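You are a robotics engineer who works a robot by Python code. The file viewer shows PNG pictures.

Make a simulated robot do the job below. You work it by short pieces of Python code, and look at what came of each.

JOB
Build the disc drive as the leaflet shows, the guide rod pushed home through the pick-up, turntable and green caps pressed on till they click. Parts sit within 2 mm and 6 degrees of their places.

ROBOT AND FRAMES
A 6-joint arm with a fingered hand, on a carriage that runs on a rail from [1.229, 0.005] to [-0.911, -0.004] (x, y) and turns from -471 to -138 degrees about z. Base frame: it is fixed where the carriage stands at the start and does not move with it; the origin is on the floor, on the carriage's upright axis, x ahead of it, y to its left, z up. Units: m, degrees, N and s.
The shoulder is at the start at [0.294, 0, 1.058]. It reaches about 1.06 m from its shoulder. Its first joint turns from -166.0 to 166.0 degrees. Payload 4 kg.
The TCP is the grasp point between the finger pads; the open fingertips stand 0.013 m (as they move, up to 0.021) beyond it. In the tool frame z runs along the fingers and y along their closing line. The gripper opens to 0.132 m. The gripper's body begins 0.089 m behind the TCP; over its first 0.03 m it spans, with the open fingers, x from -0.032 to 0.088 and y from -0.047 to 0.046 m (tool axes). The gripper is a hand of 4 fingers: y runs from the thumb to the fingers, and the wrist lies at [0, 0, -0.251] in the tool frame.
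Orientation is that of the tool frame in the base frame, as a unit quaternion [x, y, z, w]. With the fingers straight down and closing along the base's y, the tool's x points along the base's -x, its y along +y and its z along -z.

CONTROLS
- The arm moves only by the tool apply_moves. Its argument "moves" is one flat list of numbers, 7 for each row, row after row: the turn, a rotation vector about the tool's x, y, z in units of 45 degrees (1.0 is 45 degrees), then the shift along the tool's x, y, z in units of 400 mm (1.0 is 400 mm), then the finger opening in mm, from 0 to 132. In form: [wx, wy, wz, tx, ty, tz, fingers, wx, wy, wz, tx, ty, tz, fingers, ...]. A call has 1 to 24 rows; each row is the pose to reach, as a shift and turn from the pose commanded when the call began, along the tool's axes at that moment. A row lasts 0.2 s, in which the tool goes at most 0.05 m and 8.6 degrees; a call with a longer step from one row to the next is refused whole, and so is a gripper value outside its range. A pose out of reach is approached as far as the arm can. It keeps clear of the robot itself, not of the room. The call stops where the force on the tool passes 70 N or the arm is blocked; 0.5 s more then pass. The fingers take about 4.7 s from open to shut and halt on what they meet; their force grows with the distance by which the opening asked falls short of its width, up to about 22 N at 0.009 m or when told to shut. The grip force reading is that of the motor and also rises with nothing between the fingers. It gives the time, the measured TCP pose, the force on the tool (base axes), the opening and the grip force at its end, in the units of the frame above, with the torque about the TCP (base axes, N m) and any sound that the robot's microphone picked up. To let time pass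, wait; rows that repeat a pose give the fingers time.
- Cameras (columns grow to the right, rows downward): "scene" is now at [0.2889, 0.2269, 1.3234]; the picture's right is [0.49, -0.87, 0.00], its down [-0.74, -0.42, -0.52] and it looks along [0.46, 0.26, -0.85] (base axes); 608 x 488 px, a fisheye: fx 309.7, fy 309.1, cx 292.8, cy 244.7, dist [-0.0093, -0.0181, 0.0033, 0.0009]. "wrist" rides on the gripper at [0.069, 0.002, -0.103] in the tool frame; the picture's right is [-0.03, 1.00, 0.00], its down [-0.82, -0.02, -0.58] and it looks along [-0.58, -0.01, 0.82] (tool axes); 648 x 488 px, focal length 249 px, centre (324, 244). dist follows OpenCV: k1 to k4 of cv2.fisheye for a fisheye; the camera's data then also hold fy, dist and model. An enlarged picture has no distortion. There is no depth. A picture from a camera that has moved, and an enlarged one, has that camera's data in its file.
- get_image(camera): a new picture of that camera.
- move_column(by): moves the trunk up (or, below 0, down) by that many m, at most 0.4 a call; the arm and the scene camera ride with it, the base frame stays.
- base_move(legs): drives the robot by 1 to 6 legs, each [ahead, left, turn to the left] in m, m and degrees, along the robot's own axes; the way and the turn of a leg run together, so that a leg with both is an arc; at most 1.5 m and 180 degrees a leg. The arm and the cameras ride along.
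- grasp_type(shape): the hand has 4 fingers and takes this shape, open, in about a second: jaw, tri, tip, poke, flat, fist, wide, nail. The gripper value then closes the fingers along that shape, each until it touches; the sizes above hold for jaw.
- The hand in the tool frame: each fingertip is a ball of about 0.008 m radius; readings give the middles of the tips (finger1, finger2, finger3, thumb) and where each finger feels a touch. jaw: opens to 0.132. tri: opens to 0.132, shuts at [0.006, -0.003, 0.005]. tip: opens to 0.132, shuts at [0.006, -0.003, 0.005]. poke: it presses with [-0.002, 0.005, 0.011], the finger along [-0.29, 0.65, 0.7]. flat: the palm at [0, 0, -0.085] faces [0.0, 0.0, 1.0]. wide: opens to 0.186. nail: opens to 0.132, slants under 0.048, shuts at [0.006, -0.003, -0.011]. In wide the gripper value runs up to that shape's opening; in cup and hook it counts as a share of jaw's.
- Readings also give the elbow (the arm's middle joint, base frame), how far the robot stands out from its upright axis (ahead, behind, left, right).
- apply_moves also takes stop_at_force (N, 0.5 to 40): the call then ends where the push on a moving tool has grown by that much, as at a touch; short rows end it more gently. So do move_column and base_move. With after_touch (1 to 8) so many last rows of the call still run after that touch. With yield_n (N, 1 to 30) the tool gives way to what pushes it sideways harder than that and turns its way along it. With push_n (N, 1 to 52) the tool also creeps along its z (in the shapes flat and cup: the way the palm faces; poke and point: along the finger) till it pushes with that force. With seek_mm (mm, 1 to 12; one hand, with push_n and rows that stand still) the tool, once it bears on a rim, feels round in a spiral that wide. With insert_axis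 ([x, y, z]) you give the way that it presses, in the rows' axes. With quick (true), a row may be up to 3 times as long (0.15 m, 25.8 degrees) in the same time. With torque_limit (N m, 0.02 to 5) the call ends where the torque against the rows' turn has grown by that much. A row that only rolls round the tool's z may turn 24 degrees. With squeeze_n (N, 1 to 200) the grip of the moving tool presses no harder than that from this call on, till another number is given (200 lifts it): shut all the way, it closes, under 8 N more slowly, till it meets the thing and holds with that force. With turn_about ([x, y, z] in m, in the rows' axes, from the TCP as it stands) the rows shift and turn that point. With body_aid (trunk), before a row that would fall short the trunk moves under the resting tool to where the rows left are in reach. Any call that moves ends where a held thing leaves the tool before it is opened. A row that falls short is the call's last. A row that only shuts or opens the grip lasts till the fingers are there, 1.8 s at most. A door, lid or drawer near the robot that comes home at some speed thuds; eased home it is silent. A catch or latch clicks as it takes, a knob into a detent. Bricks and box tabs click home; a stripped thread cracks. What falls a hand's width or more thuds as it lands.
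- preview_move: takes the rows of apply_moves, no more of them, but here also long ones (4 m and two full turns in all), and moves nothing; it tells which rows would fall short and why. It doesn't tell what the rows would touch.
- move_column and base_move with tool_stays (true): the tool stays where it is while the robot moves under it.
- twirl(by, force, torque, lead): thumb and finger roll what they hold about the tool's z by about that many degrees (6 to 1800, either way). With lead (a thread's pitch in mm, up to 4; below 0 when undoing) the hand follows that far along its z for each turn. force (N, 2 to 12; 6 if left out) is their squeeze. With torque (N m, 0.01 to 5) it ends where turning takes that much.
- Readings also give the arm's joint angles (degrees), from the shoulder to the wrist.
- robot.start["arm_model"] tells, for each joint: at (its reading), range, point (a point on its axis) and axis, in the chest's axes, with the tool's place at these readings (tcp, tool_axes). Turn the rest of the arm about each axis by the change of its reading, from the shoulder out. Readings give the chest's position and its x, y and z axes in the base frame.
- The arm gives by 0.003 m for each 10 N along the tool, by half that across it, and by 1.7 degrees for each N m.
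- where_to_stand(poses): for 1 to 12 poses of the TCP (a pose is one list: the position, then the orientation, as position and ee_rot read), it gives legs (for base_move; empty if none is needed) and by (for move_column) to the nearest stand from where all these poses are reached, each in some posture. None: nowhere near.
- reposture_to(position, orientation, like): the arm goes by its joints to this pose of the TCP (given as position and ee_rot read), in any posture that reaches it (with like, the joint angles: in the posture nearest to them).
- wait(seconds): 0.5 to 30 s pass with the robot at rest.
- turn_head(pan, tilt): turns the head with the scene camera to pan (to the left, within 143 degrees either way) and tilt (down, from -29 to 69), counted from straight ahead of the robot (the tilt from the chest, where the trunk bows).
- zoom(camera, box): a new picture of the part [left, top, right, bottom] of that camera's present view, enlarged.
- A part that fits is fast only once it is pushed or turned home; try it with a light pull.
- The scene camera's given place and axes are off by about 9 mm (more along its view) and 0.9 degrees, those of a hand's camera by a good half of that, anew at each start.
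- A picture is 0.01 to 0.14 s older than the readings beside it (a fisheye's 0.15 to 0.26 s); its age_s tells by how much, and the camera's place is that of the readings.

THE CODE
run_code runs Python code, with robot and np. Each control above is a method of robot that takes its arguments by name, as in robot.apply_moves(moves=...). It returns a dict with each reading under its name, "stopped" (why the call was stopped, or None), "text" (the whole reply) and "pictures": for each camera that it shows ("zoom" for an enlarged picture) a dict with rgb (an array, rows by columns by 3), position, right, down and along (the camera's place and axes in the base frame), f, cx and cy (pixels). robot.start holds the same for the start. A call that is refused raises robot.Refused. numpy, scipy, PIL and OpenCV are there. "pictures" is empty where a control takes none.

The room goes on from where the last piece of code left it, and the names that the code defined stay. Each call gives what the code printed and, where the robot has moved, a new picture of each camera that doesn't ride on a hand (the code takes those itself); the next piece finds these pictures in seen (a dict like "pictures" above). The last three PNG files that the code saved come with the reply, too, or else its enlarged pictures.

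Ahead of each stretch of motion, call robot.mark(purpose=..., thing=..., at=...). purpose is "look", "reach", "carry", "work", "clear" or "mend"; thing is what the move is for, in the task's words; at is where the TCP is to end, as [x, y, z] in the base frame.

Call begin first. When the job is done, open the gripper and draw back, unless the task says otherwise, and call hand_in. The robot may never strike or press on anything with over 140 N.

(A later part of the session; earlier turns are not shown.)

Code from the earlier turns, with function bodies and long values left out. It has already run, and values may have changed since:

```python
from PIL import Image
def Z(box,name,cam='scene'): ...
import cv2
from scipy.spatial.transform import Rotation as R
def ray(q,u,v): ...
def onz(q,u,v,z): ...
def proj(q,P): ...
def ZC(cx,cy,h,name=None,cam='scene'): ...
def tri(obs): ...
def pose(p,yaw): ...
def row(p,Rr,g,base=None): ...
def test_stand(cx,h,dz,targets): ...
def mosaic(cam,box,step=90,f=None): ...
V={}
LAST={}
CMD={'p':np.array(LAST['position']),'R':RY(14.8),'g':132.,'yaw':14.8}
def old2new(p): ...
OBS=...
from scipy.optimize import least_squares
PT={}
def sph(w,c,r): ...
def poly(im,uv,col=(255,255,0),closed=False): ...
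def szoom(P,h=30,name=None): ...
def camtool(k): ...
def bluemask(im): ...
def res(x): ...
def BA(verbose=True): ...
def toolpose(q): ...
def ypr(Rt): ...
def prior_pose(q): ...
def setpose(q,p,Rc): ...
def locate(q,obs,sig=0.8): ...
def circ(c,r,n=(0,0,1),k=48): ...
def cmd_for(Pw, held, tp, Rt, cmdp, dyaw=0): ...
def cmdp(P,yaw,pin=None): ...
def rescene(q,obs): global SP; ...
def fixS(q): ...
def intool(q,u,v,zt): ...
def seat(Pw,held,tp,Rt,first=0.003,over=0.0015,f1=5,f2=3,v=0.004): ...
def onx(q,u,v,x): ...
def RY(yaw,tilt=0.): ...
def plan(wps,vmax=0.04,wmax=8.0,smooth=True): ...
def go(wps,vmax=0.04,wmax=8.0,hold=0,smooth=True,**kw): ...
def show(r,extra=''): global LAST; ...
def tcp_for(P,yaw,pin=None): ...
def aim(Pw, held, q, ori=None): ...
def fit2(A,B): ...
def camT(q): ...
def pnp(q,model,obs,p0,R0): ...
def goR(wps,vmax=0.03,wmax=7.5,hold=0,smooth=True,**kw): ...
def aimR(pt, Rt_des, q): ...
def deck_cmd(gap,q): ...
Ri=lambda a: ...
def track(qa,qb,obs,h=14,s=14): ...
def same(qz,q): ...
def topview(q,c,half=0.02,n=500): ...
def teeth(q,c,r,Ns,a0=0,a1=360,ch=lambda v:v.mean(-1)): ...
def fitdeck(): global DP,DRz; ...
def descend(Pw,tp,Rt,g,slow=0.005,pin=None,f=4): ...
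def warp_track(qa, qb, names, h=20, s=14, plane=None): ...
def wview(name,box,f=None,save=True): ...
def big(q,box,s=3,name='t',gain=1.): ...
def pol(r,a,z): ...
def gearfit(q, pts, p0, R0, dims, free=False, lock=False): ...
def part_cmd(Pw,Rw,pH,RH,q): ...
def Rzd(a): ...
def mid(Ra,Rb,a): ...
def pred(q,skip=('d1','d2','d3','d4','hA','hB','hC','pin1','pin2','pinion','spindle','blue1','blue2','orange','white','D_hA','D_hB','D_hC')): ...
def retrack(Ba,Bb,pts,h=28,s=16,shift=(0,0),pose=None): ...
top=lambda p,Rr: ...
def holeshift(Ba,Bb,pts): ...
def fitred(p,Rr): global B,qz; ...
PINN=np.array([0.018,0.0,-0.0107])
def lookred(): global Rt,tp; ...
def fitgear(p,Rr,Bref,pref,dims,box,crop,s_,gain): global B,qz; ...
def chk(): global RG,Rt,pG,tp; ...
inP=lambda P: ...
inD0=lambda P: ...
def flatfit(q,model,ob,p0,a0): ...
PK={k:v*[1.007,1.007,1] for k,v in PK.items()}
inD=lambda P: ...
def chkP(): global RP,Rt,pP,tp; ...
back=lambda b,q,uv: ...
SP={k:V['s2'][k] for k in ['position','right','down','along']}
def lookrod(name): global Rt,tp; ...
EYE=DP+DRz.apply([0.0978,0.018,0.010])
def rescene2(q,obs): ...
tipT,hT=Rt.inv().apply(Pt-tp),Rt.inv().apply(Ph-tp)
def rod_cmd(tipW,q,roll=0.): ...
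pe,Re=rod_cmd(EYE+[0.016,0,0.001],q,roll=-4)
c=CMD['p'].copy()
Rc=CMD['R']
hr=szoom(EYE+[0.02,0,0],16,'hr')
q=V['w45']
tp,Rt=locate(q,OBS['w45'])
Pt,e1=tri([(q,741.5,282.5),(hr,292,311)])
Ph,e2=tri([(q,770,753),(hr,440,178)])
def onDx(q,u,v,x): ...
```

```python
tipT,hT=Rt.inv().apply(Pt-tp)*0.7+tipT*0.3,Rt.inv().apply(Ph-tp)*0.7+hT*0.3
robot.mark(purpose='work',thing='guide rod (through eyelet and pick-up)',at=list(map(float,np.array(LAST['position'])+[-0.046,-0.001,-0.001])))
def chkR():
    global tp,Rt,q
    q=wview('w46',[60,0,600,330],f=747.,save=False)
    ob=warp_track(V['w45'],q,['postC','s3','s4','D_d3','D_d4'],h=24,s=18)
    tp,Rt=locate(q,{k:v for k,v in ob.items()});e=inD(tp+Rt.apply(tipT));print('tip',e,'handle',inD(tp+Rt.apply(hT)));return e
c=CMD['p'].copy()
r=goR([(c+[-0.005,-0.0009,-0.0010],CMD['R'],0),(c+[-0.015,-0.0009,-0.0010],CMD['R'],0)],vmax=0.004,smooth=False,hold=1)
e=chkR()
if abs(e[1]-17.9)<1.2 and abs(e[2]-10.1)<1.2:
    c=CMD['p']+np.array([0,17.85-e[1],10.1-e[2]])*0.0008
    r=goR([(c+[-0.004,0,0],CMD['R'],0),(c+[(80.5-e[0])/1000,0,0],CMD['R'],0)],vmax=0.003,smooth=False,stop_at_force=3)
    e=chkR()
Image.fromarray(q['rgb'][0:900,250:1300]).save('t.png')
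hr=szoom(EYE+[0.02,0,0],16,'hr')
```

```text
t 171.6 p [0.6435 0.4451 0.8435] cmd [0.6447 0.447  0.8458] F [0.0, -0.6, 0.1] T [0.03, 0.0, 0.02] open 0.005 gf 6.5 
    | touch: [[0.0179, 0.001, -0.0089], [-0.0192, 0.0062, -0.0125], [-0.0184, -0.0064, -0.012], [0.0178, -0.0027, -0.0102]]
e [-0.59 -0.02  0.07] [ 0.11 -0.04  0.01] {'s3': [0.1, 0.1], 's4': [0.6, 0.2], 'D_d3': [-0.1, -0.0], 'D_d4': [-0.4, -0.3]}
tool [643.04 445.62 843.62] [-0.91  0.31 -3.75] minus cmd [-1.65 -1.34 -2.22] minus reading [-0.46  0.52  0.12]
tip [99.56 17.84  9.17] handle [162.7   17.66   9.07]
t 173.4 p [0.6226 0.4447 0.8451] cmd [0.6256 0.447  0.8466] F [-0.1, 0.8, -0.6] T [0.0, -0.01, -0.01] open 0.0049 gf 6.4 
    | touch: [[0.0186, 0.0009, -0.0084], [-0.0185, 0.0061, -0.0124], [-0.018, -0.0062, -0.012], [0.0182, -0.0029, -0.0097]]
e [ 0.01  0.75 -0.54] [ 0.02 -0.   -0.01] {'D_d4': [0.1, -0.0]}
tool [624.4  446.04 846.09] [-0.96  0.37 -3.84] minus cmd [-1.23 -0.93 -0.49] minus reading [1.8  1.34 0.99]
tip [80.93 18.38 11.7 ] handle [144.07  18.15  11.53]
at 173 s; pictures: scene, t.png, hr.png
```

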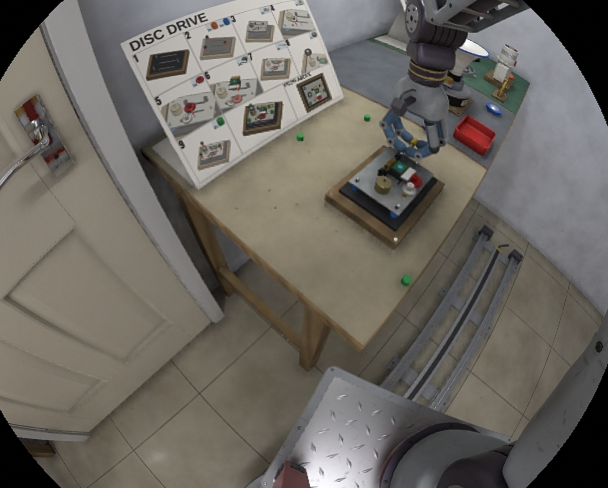

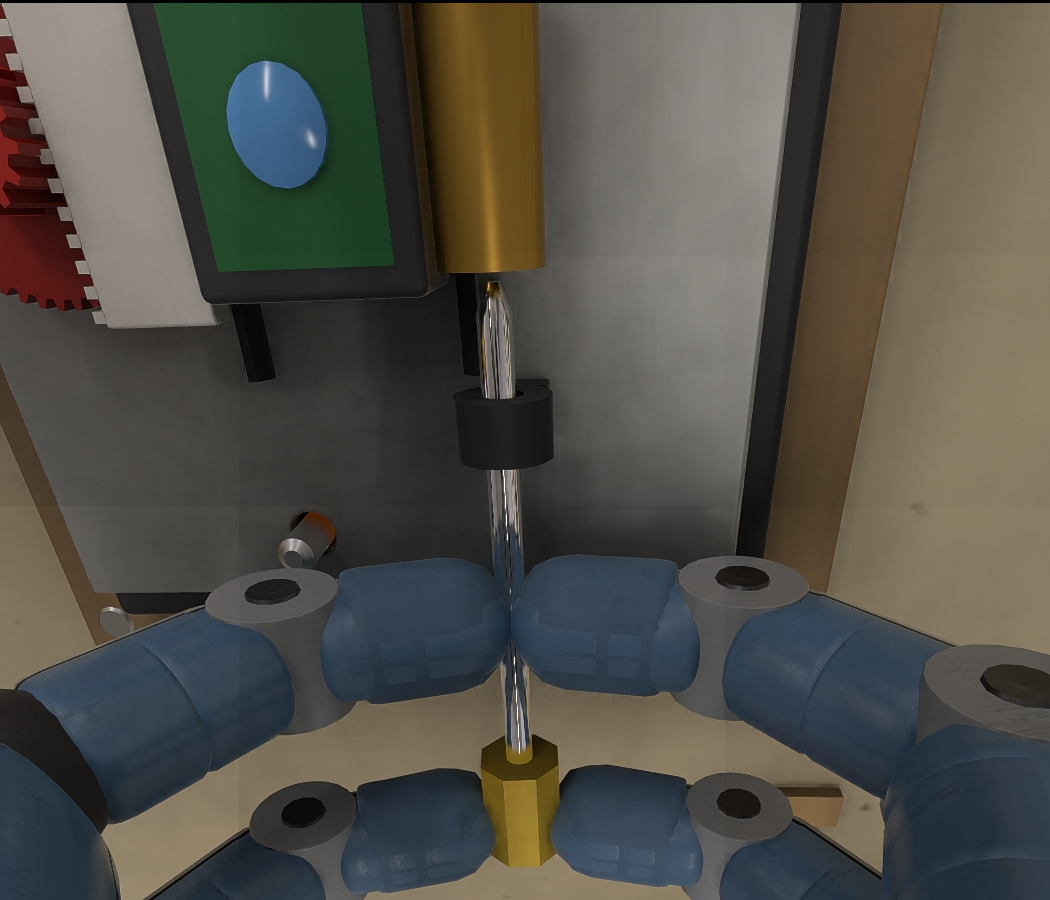

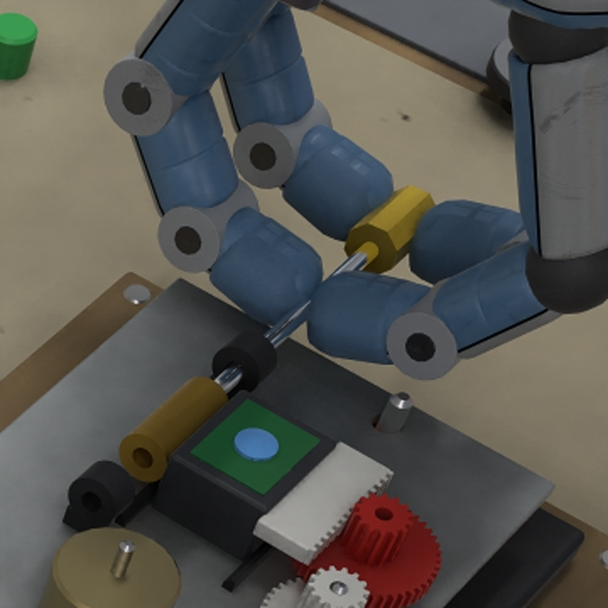

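```python
pp,a=flatfit(V['w40'],PK,dict(ga=(832,560),gb=(712,563),gc=(703,468.5),gd=(833,466)),DP+[0.067,0,0],0)
for k in ['ga','gb','gc','gd']: PT['P_'+k]=pp+Rzd(a).apply(PK[k])
tp,Rt=locate(q,dict(postC=(542,559),s4=(365.5,621),P_gc=(467,272),P_gb=(644,266)))
e=inD(tp+Rt.apply(tipT));print(e);V['w46a']=q
dz=np.clip(10.2-e[2],-0.5,0.5) if abs(e[2]-10.2)>0.7 else 0
r=goR([(CMD['p']+[-0.0015,0,dz/1000],CMD['R'],0),(CMD['p']+[(68.5-e[0])/1000,0,dz/1000],CMD['R'],0)],vmax=0.002,smooth=False,stop_at_force=3)
q=wview('w47',[60,0,600,330],f=747.,save=False)
Image.fromarray(q['rgb'][0:900,250:1300]).save('t.png')
```

```text
flat [-0.6  0.1  0.5 -0.3 -0.3  0.3  0.4 -0.2]
e [-1.3   0.2  -0.95] [-0.16 -0.28  0.13] {'postC': [0.2, -0.5], 's4': [-0.4, 1.1], 'P_gc': [0.9, -0.0], 'P_gb': [-0.8, -0.2]}
tool [623.08 445.5  845.68] [-0.84  0.08 -4.02] minus cmd [-2.55 -1.47 -0.9 ] minus reading [0.48 0.8  0.58]
[79.56 17.74 11.  ]
t 175.0 p [0.612  0.445  0.8452] cmd [0.6146 0.447  0.8461] F [-0.5, 0.9, -0.2] T [-0.03, -0.02, -0.01] open 0.0049 gf 5.6 
    | touch: [[0.0181, 0.001, -0.0104], [-0.0179, 0.0052, -0.0116], [-0.0186, -0.0065, -0.0128], [0.0185, -0.0031, -0.01]]
at 175 s; pictures: scene, t.png
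```

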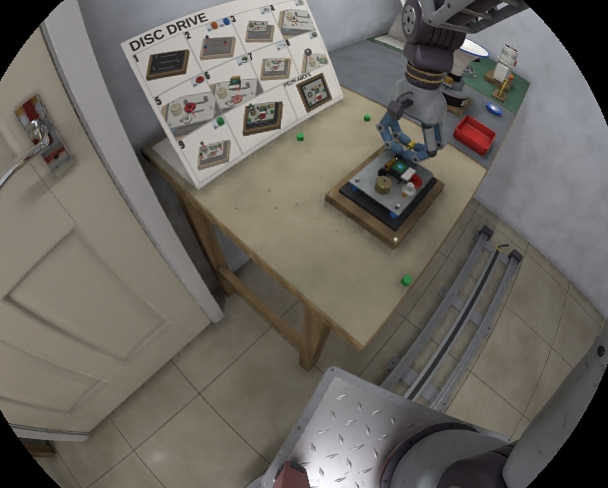

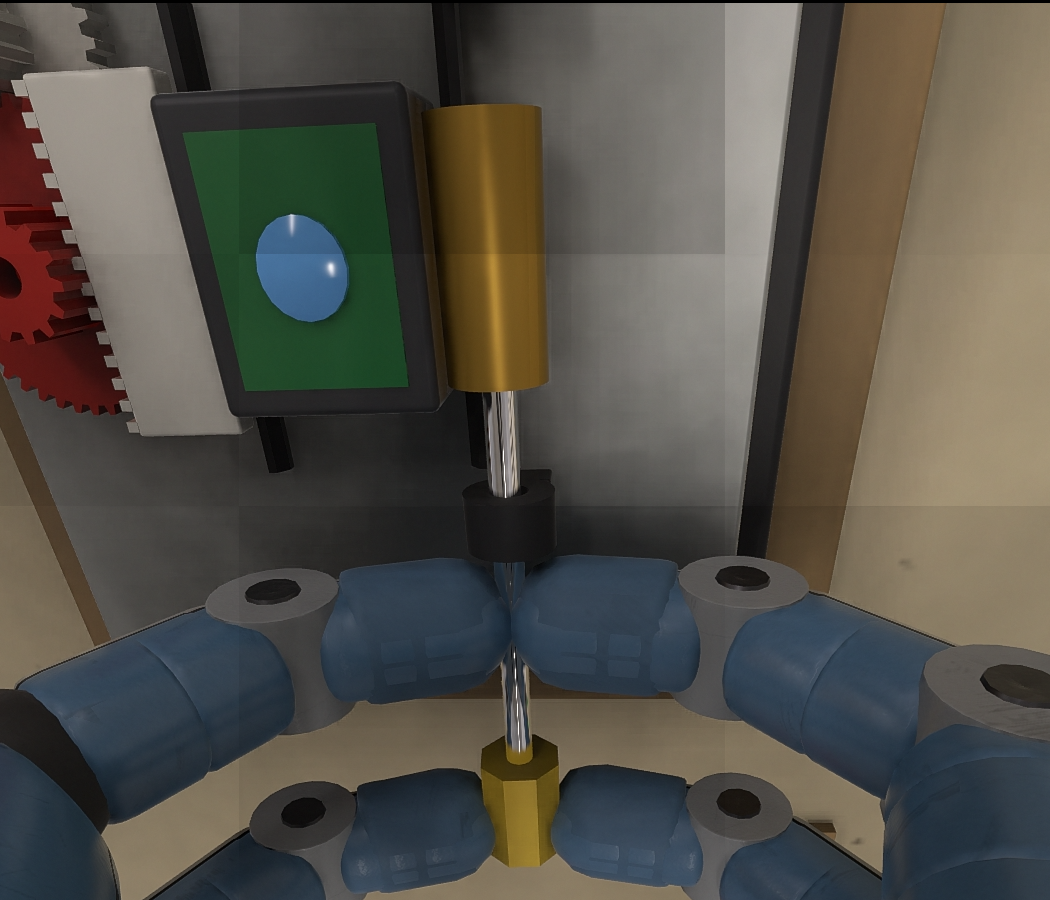

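```python
c=CMD['p'].copy();Rc=CMD['R']
robot.mark(purpose='reach',thing="guide rod (its handle's end)",at=list(map(float,np.array(LAST['position'])+[0.054,0,-0.003])))
r=goR([(c,Rc,22)])
hr=szoom(EYE+[0.02,0,0],16,'hr0')
r=goR([(c+[0.054,0,-0.003],Rc,22)],vmax=0.011)
r=goR([(CMD['p'],Rc,0)],hold=1)
q=wview('w48',[60,0,600,330],f=747.,save=False)
Image.fromarray(q['rgb'][0:900,200:1300]).save('t.png')
hr=szoom(EYE+[0.02,0,0],16,'hr')
```

```text
t 176.4 p [0.6122 0.4448 0.8452] cmd [0.6146 0.447  0.8461] F [-0.2, 0.3, 0.2] T [0.03, -0.01, 0.02] open 0.0227 gf 0.1 
    | mean force: [0.01, -0.02, 0.09]
t 177.8 p [0.6675 0.4446 0.8416] cmd [0.6686 0.447  0.8431] F [0.5, 0.6, 0.3] T [0.0, -0.02, 0.03] open 0.0229 gf 0.1 
t 179.6 p [0.6671 0.4446 0.8414] cmd [0.6686 0.447  0.8431] F [0.2, 0.4, 0.3] T [-0.01, 0.0, 0.0] open 0.0 gf 2.6 
    | mean force: [-0.08, 0.23, -0.19]
at 180 s; pictures: scene, hr0.png, t.png, hr.png
```

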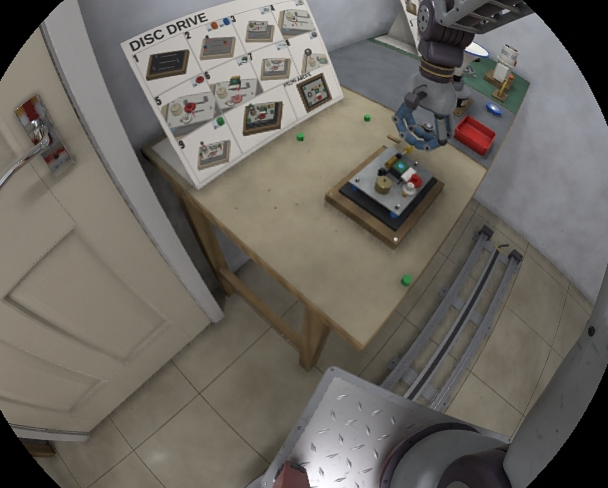

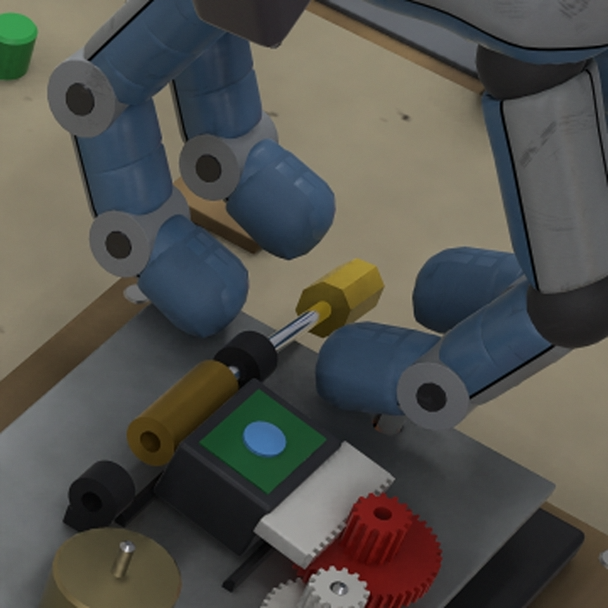

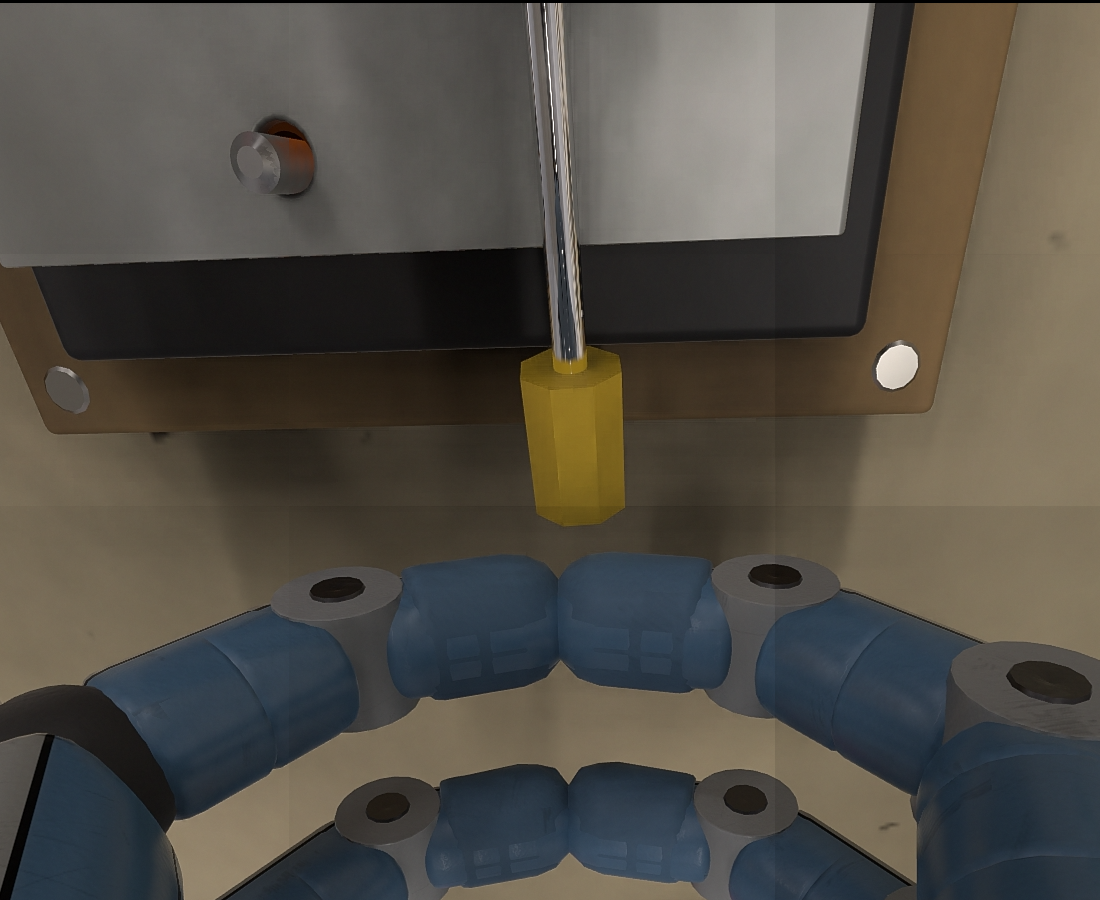

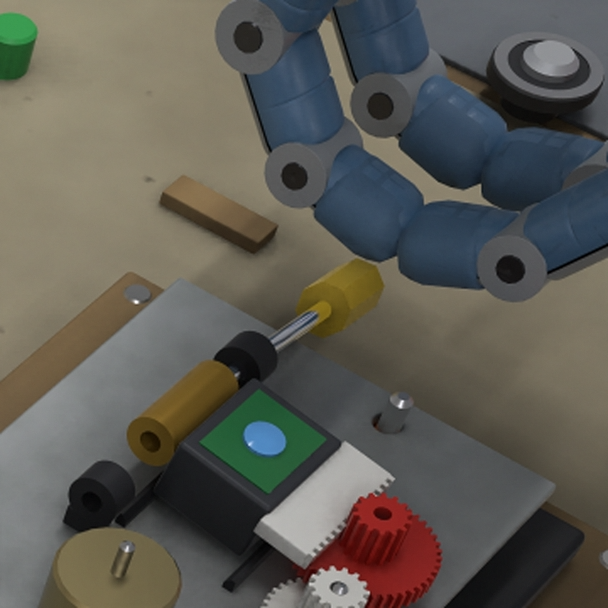

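```python
q=V['w48'];pred(q)
Image.fromarray(q['rgb']).save('a.png')
hr=szoom(EYE+[0.02,0,0],16,'hr')
print(q['rgb'].shape, list(V)[-6:])
w=big(q,[600,150,950,560],3,'b')
```

```text
{'g3': (1461, 749), 'k4': (964, 893), 'postC': (454, 168), 'rodtip': (1082, 613), 's3': (1094, 370), 's4': (268, 393), 'D_d3': (1042, 235), 'D_d4': (209, 268), 'k11': (3, 354), 'hf1': (1049, 866), 'hf2': (1030, 865), 'hr1': (1039, 916), 'hr2': (1019, 916), 'k17': (1169, 666), 'k18': (1086, 827)}
(990, 1619, 3) ['w44', 'w45', 'w46', 'w46a', 'w47', 'w48']
at 180 s; pictures: a.png, hr.png, b.png
```

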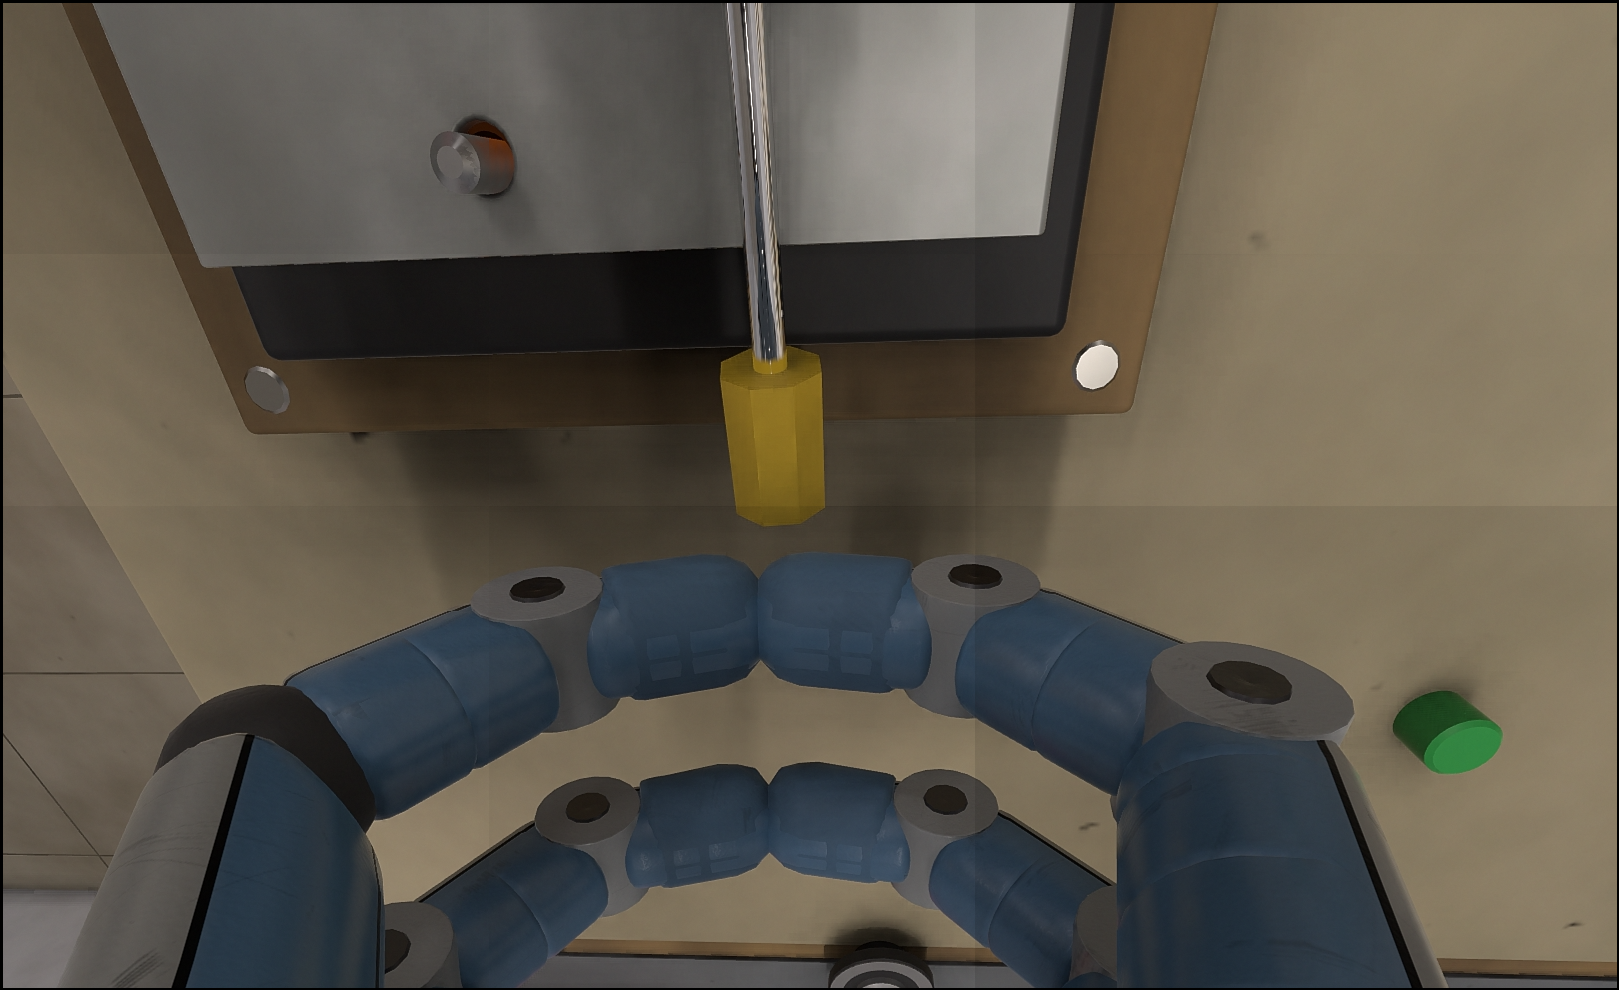

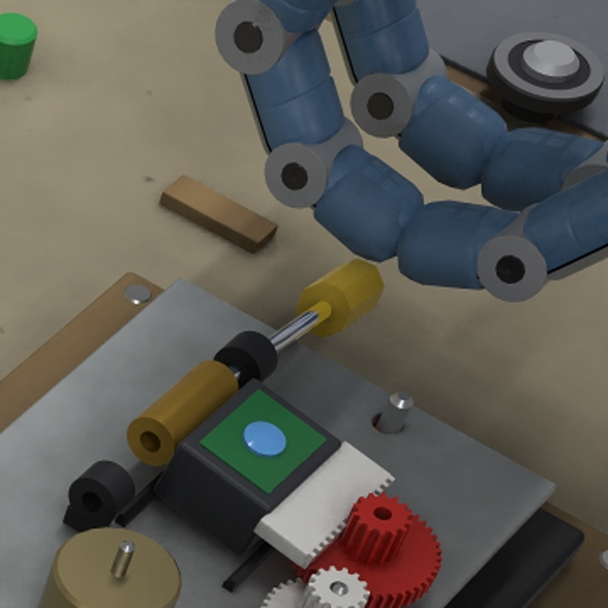

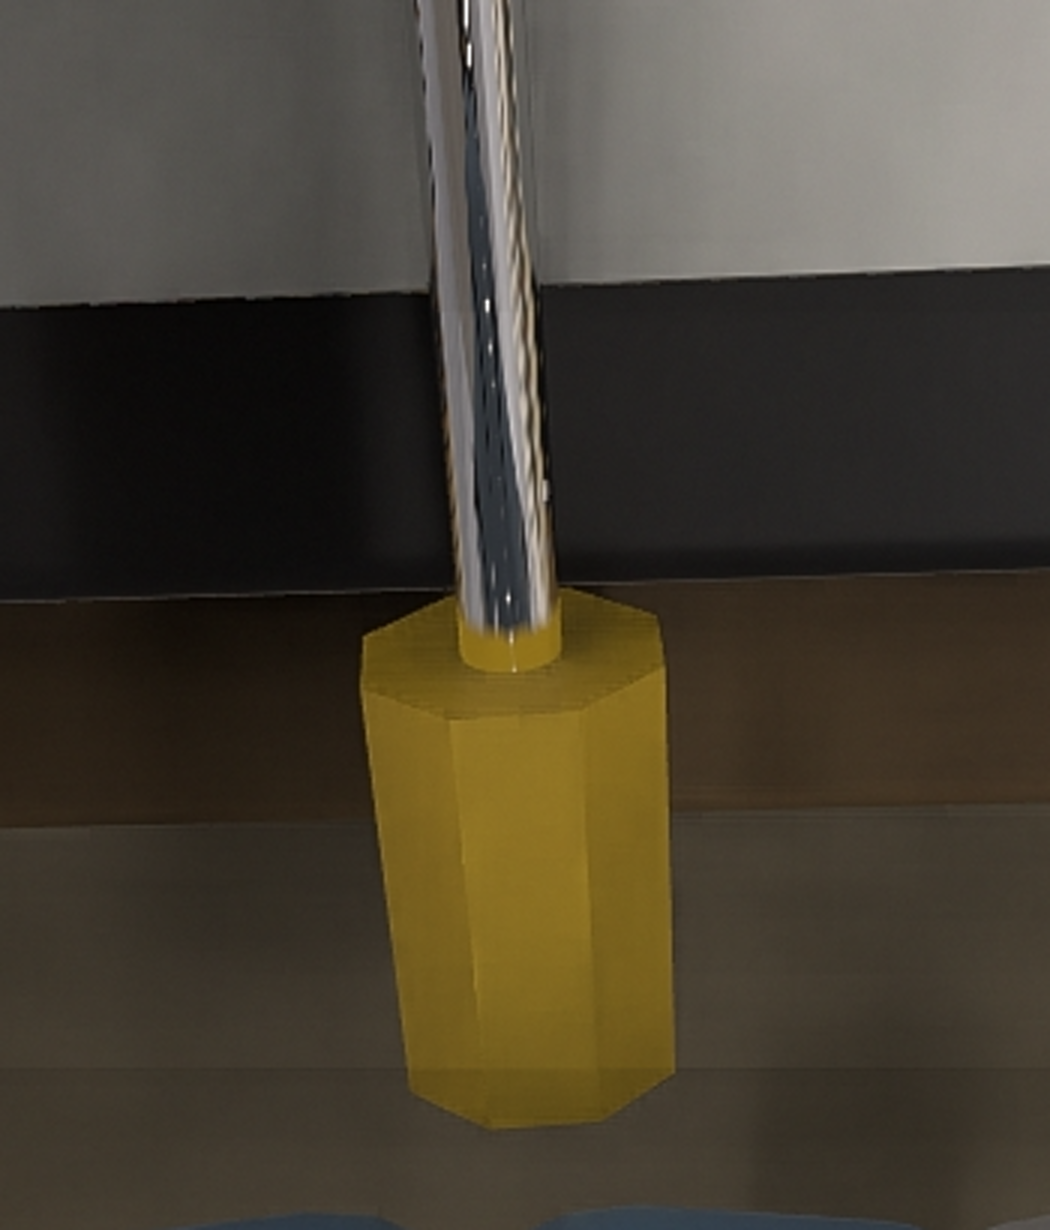

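```python
tp,Rt=locate(q,{'postC':(451,162),'s3':(1097,367),'s4':(265,390),'k18':(1087,826),'g3':(1464,745),'D_d3':(1043,234),'D_d4':(203,267)})
hc,e=tri([(w,513,652),(hr,321,313)]);print('handle front',inD(hc),e)
# octagon corners top: front (449,718),(587,708); rear (490,1130),(603,1121)
print('front pair',inD(tp+Rt.apply(PINN)))
for t in LAST['fingertips']: print(inD(tp+Rt.apply(t)))
h2=szoom(hc+[0.008,0,0],8,'h2')
p2=szoom(DP+[0.066,0.005,0.012],14,'p2')
print('rod at top edge', inD(onz(q,745,5,DP[2]+0.0095)))
print(inD(q['position']),inD(hr['position']))
print(PK)
```

```text
e [ 0.45  0.01 -0.27] [ 0.03 -0.28 -0.05] {'postC': [-0.5, 2.1], 's3': [-1.1, 0.0], 's4': [-0.5, 1.3], 'k18': [0.4, -0.5], 'g3': [-0.5, 1.9], 'D_d3': [1.0, -3.0], 'D_d4': [1.0, -1.8]}
tool [666.4  443.56 842.06] [-1.01  0.07 -3.7 ] minus cmd [-2.17 -3.41 -1.01] minus reading [-0.7  -1.04  0.66]
handle front [127.17  16.11   4.57] [0.2 0.2]
front pair [163.28  16.11   8.06]
[163.09  21.75   8.39]
[199.67  20.18   8.04]
[199.73   8.31   8.91]
[163.23   8.83   7.02]
rod at top edge [101.74  18.1    9.5 ]
[115.81  26.67  99.69] [-315.48 -119.97  359.59]
{'ga': array([-0.0111,  0.0091,  0.0164]), 'gb': array([0.0111, 0.0091, 0.0164]), 'gc': array([ 0.0111, -0.0091,  0.0164]), 'gd': array([-0.0111, -0.0091,  0.0164]), 't1': array([-0.015 , -0.0248,  0.0147]), 't2': array([ 0.015 , -0.0248,  0.0147])}
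at 180 s; pictures: h2.png, p2.png
```

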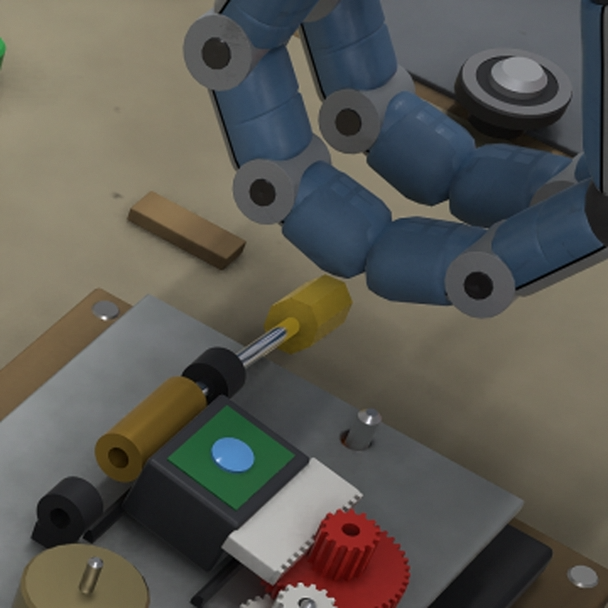

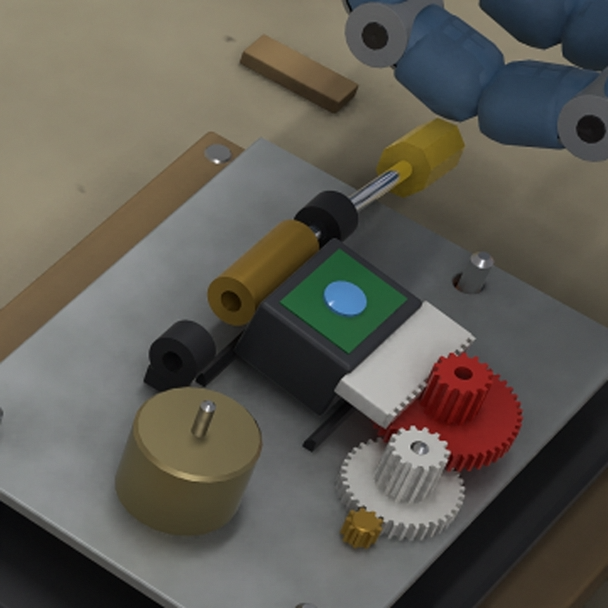

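```python
for a,b in [((537,590),(510,269)),((974,576),(294,176)),((1249,681),(248,36))]:
    P,e=tri([(q,*a),(hr,*b)]);print(inD(P),e,np.round(Rt.inv().apply(P-tp)*1000,1))
print('postC',inD(PT['postC']),'s3',inD(PT['s3']))
for n in ['w44','w45','w46','w47']:
    v=V[n];print(n,inD(v['tcp'][0]),ypr(v['tcp'][1]),np.round(v['tips']*1000,1).tolist())
Image.fromarray(V['w47']['rgb']).save('a.png');Image.fromarray(V['w46']['rgb']).save('b.png')
```

```text
[154.09 -11.01  16.15] [0.1 0.1] [ 26.6 -27.8 -17. ]
[154.72  43.37  11.59] [0.2 0.2] [ 27.1  26.8 -16. ]
[154.19  65.21  37.69] [0.3 0.3] [ 28.1  46.9 -43.4]
postC [111.67 -12.53   7.68] s3 [137.63  64.28 -24.22]
w44 [240.82  73.33 -38.79] [ 0.23 -0.23  0.  ] [[17.6, 8.2, -12.7], [-18.6, 10.9, -12.4], [-17.9, -12.6, -11.2], [18.3, -9.3, -11.6]]
w45 [173.47  17.52   1.01] [-0.91  0.37 -3.78] [[17.6, 8.2, -12.7], [-17.6, 11.4, -11.5], [-17.4, -12.0, -11.8], [18.3, -9.3, -11.6]]
w46 [137.46  16.32   0.41] [-0.91  0.37 -3.78] [[17.6, 8.2, -12.7], [-17.6, 11.4, -11.5], [-17.4, -12.0, -11.8], [18.3, -9.3, -11.6]]
w47 [126.87  16.64   0.51] [-0.91  0.37 -3.78] [[17.6, 8.2, -12.7], [-17.6, 11.4, -11.5], [-17.4, -12.0, -11.8], [18.3, -9.3, -11.6]]
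at 180 s; pictures: a.png, b.png
```

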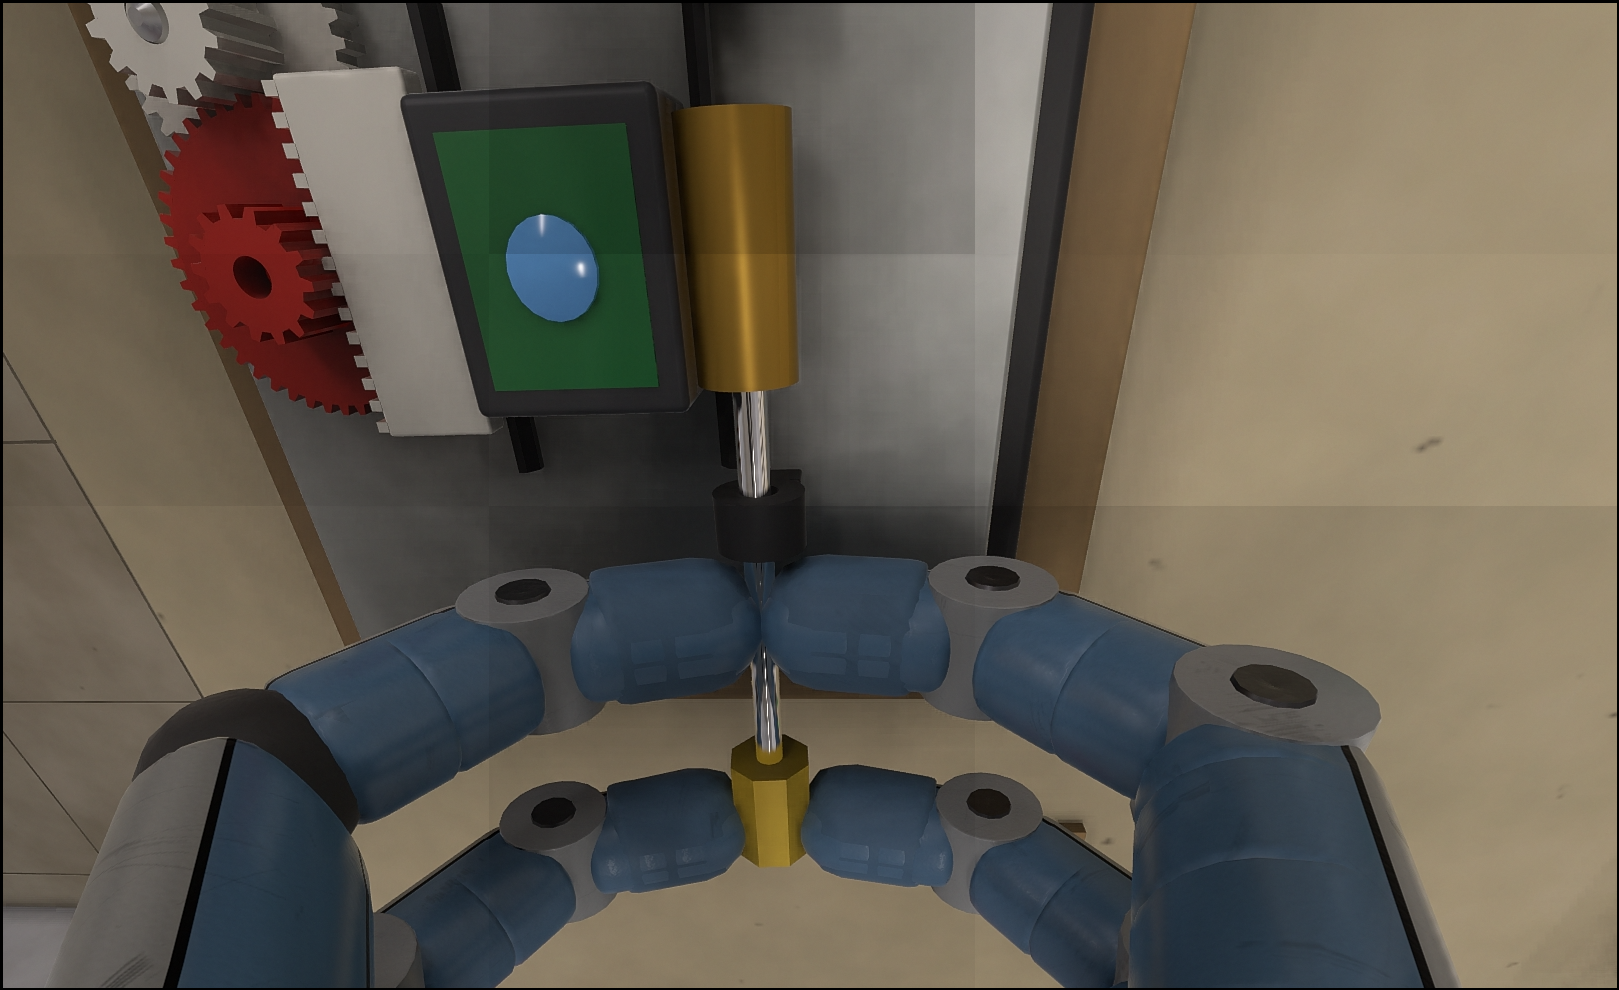

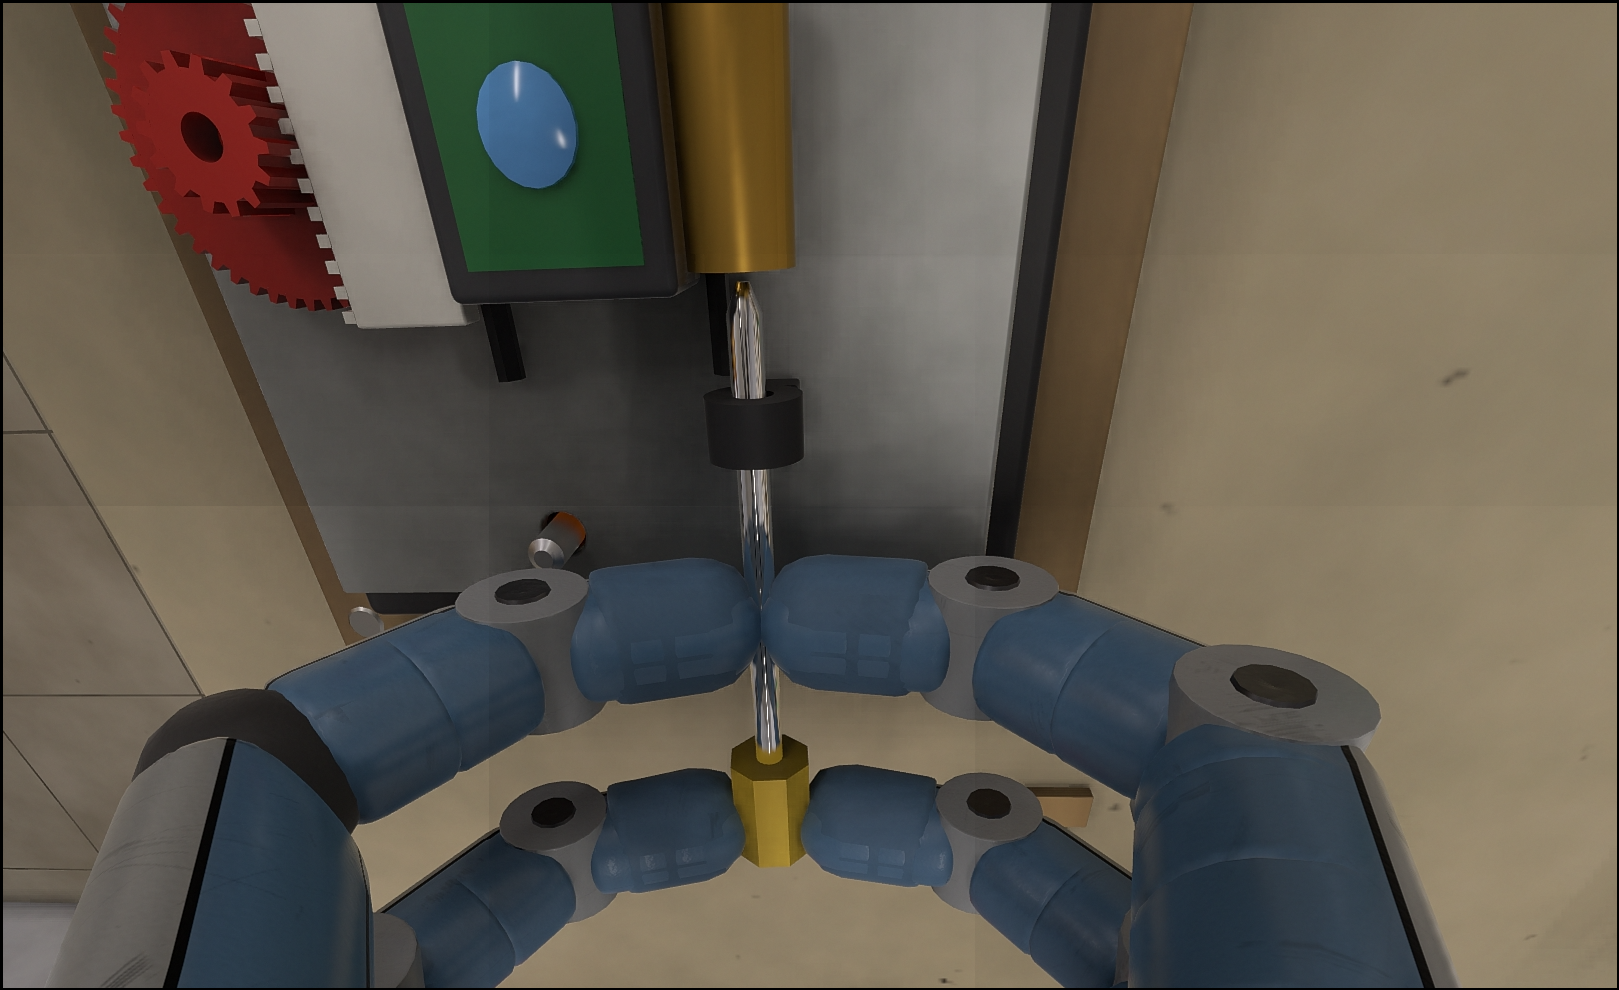

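```python
wb=big(hr,[110,240,400,480],4,'a',1.3)
for n in ['w45','w46','w47']:
    try:
        t_,R_=toolpose(V[n]);print(n,inD(t_),ypr(R_),'cmd',inD(V[n]['cmd'][0]),ypr(V[n]['cmd'][1]),'front',inD(t_+R_.apply(PINN)),'rear',inD(t_+R_.apply([-0.018,0,-0.0107])))
    except Exception as e: print(n,e)
```

```text
w45 [173.27  18.26   0.86] [-0.93  0.33 -3.75] cmd [174.56  19.38   2.14] [-1.09  0.41 -4.  ] front [155.34  19.31  11.62] rear [191.33  18.61  11.45]
w46 [137.95  17.11   0.99] [-0.84  0.08 -4.02] cmd [140.5   18.58   1.89] [-1.09  0.41 -4.  ] front [119.97  18.18  11.67] rear [155.96  17.55  11.66]
w47 [124.22  13.72   1.31] [-1.6   0.66 -4.29] cmd [129.44  18.61   1.39] [-1.09  0.41 -4.  ] front [106.35  15.09  12.15] rear [142.33  13.95  11.81]
at 180 s; pictures: a.png
```

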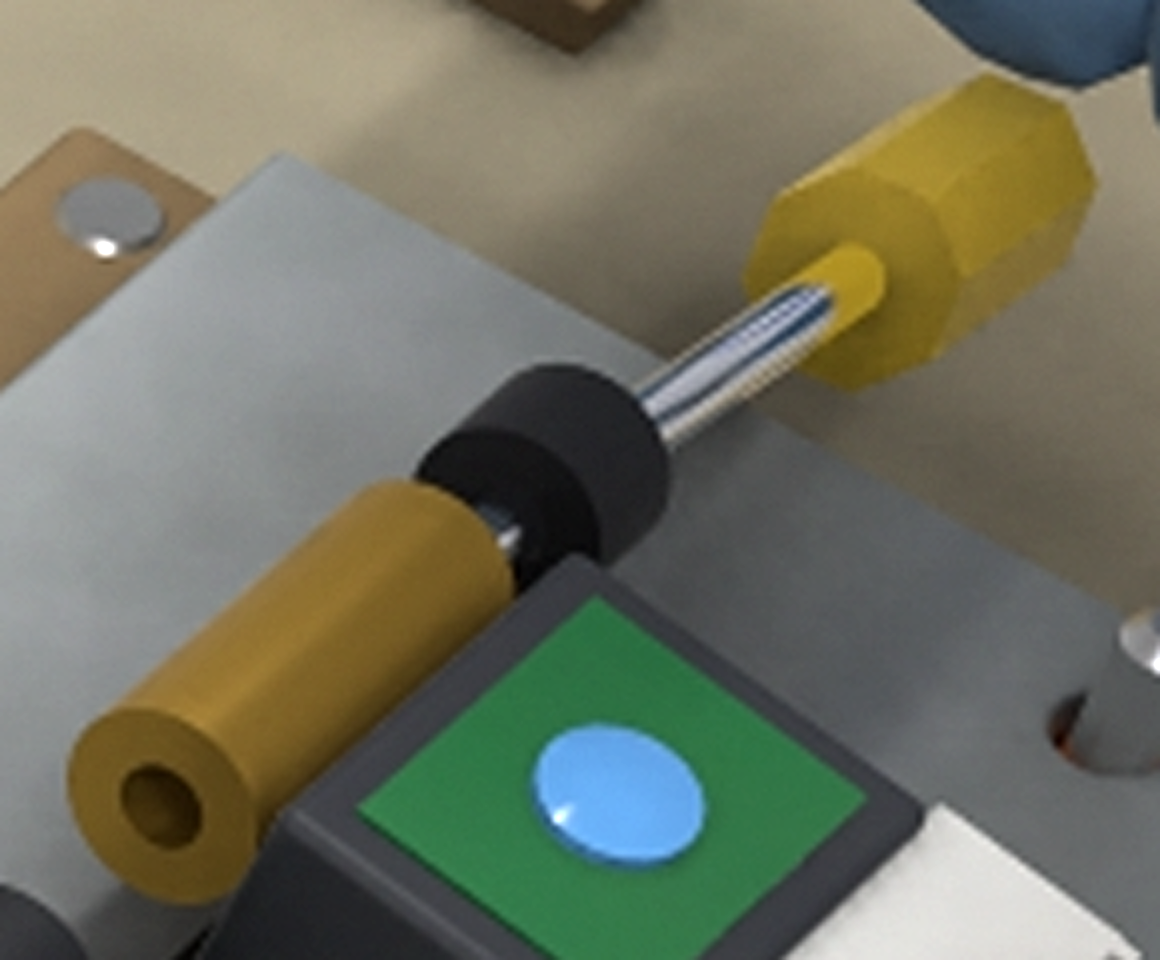

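```python
def line3(qa,pa,qb,pb):
    n=np.cross(ray(qb,*pb[0]),ray(qb,*pb[1]));o=np.array(qa['position'])
    return [o+ray(qa,*p)*((np.array(qb['position'])-o)@n)/(ray(qa,*p)@n) for p in pa]
A_,B_=line3(q,[(746,5),(770.5,367)],wb,[(652,420),(853,277)])
print(inD(A_),inD(B_));d_=(B_-A_)/np.linalg.norm(B_-A_);print(d_,np.degrees(np.arctan2(d_[1],d_[0])),np.degrees(np.arcsin(d_[2])))
for a,b in [((449,718),(934,200)),((587,708),(856,163)),((490,1130),(1073,112)),((603,1121),(990,74)),((513,652),(853,277))]:
    P,e=tri([(w,*a),(wb,*b)]);print(inD(P),e)
print(proj(wb,PT['s3']),proj(wb,PT['postC']),proj(wb,PT['D_d3']))
```

```text
[101.43  18.     7.54] [132.12  18.1    1.22]
[ 0.9794  0.0058 -0.2018] 0.33854676617530205 -11.643147401731358
[128.3   14.1   11.68] [0. 0.]
[128.2   19.13  11.44] [0.1 0.1]
[145.51  13.99   7.52] [0.1 0.1]
[145.1   19.03   7.59] [0.1 0.1]
[127.01  16.14   5.83] [0.1 0.1]
[111.0619 215.5731] [1168.6731  633.383 ] [270.144  158.9598]
at 180 s; pictures: none, as the robot has not moved
```

```python
def rodpts(x):
    c=DP+DRz.apply(x[:3]/1000);Rr=DRz*R.from_euler('ZYX',x[3:6],degrees=True);a=x[6]/2;b=a*np.tan(np.pi/8);L=x[7]
    f=lambda p:c+Rr.apply(np.array(p)/1000)
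    return f,a,b,L,Rr
def resid(x):
    f,a,b,L,Rr=rodpts(x);o=[]
    for p,uv in [((0,-b,a),(449,718)),((0,b,a),(587,708)),((L,-b,a),(490,1130)),((L,b,a),(603,1121)),((0,-a,b),(361,682)),((0,a,b),(666,662)),((0,-a,-b),(364,634)),((0,a,-b),(660,614)),((L,-a,b),(410,1089)),((L,a,b),(676,1070))]:
        o+=list((proj(w,f(p))-uv)/3)
    for p,uv in [((0,0,0),(853,277)),((0,-b,a),(934,200)),((0,b,a),(856,163)),((L,-b,a),(1073,112)),((L,b,a),(990,74)),((L,-a,b),(1099,184)),((0,-a,b),(962,275)),((0,-a,-b),(937,358))]:
        o+=list((proj(wb,f(p))-uv)/10)
    u=proj(q,np.array([f((-s,0,0)) for s in np.linspace(0,30,31)]));o.append(np.interp(5,u[::-1,1],u[::-1,0])-746)
    e=inD(f((-33,0,0)));e=DRz.inv().apply(f((-33,0,0))-DP)*1000;o+=[(e[1]-18)/0.5,(e[2]-10)/0.5]
    return o
s=least_squares(resid,[127,16,5.8,-2,9,-4,12.2,18.4],loss='soft_l1');print(np.round(s.x,2),np.round(s.fun,1))
fr,a_,b_,L_,Rrod=rodpts(s.x);print(inD(fr((-33,0,0))),inD(fr((12,0,0))),inD(fr((-63,0,0))))
im=wb['rgb'].copy()
for xx in (0,L_):
    pts=np.array([proj(wb,fr((xx,)+p)) for p in [(-b_,a_),(b_,a_),(a_,b_),(a_,-b_),(b_,-a_),(-b_,-a_),(-a_,-b_),(-a_,b_)]]).astype(np.int32);cv2.polylines(im,[pts],True,(255,0,0),1)
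Image.fromarray(im).save('a.png')
```

```text
[126.98  16.11   5.6   -1.12  11.99  -6.94  11.81  17.32] [  2.6  -0.9   0.4  -0.4  -0.8  -0.8  -0.5  -0.3   1.    0.5   2.2   0.6   0.1  -0.2   0.5   0.3  -1.3   0.4  -0.4   0.8   0.1   0.4  -0.5  -0.1  -0.5   0.5
  -0.2  -0.5   0.3   0.3   0.5   0.2   0.2   0.4  -0.4   0.2 -19.8  -2.5   4.9]
[94.71 16.74 12.46] [138.72  15.88   3.11] [65.37 17.31 18.69]
at 180 s; pictures: a.png
```

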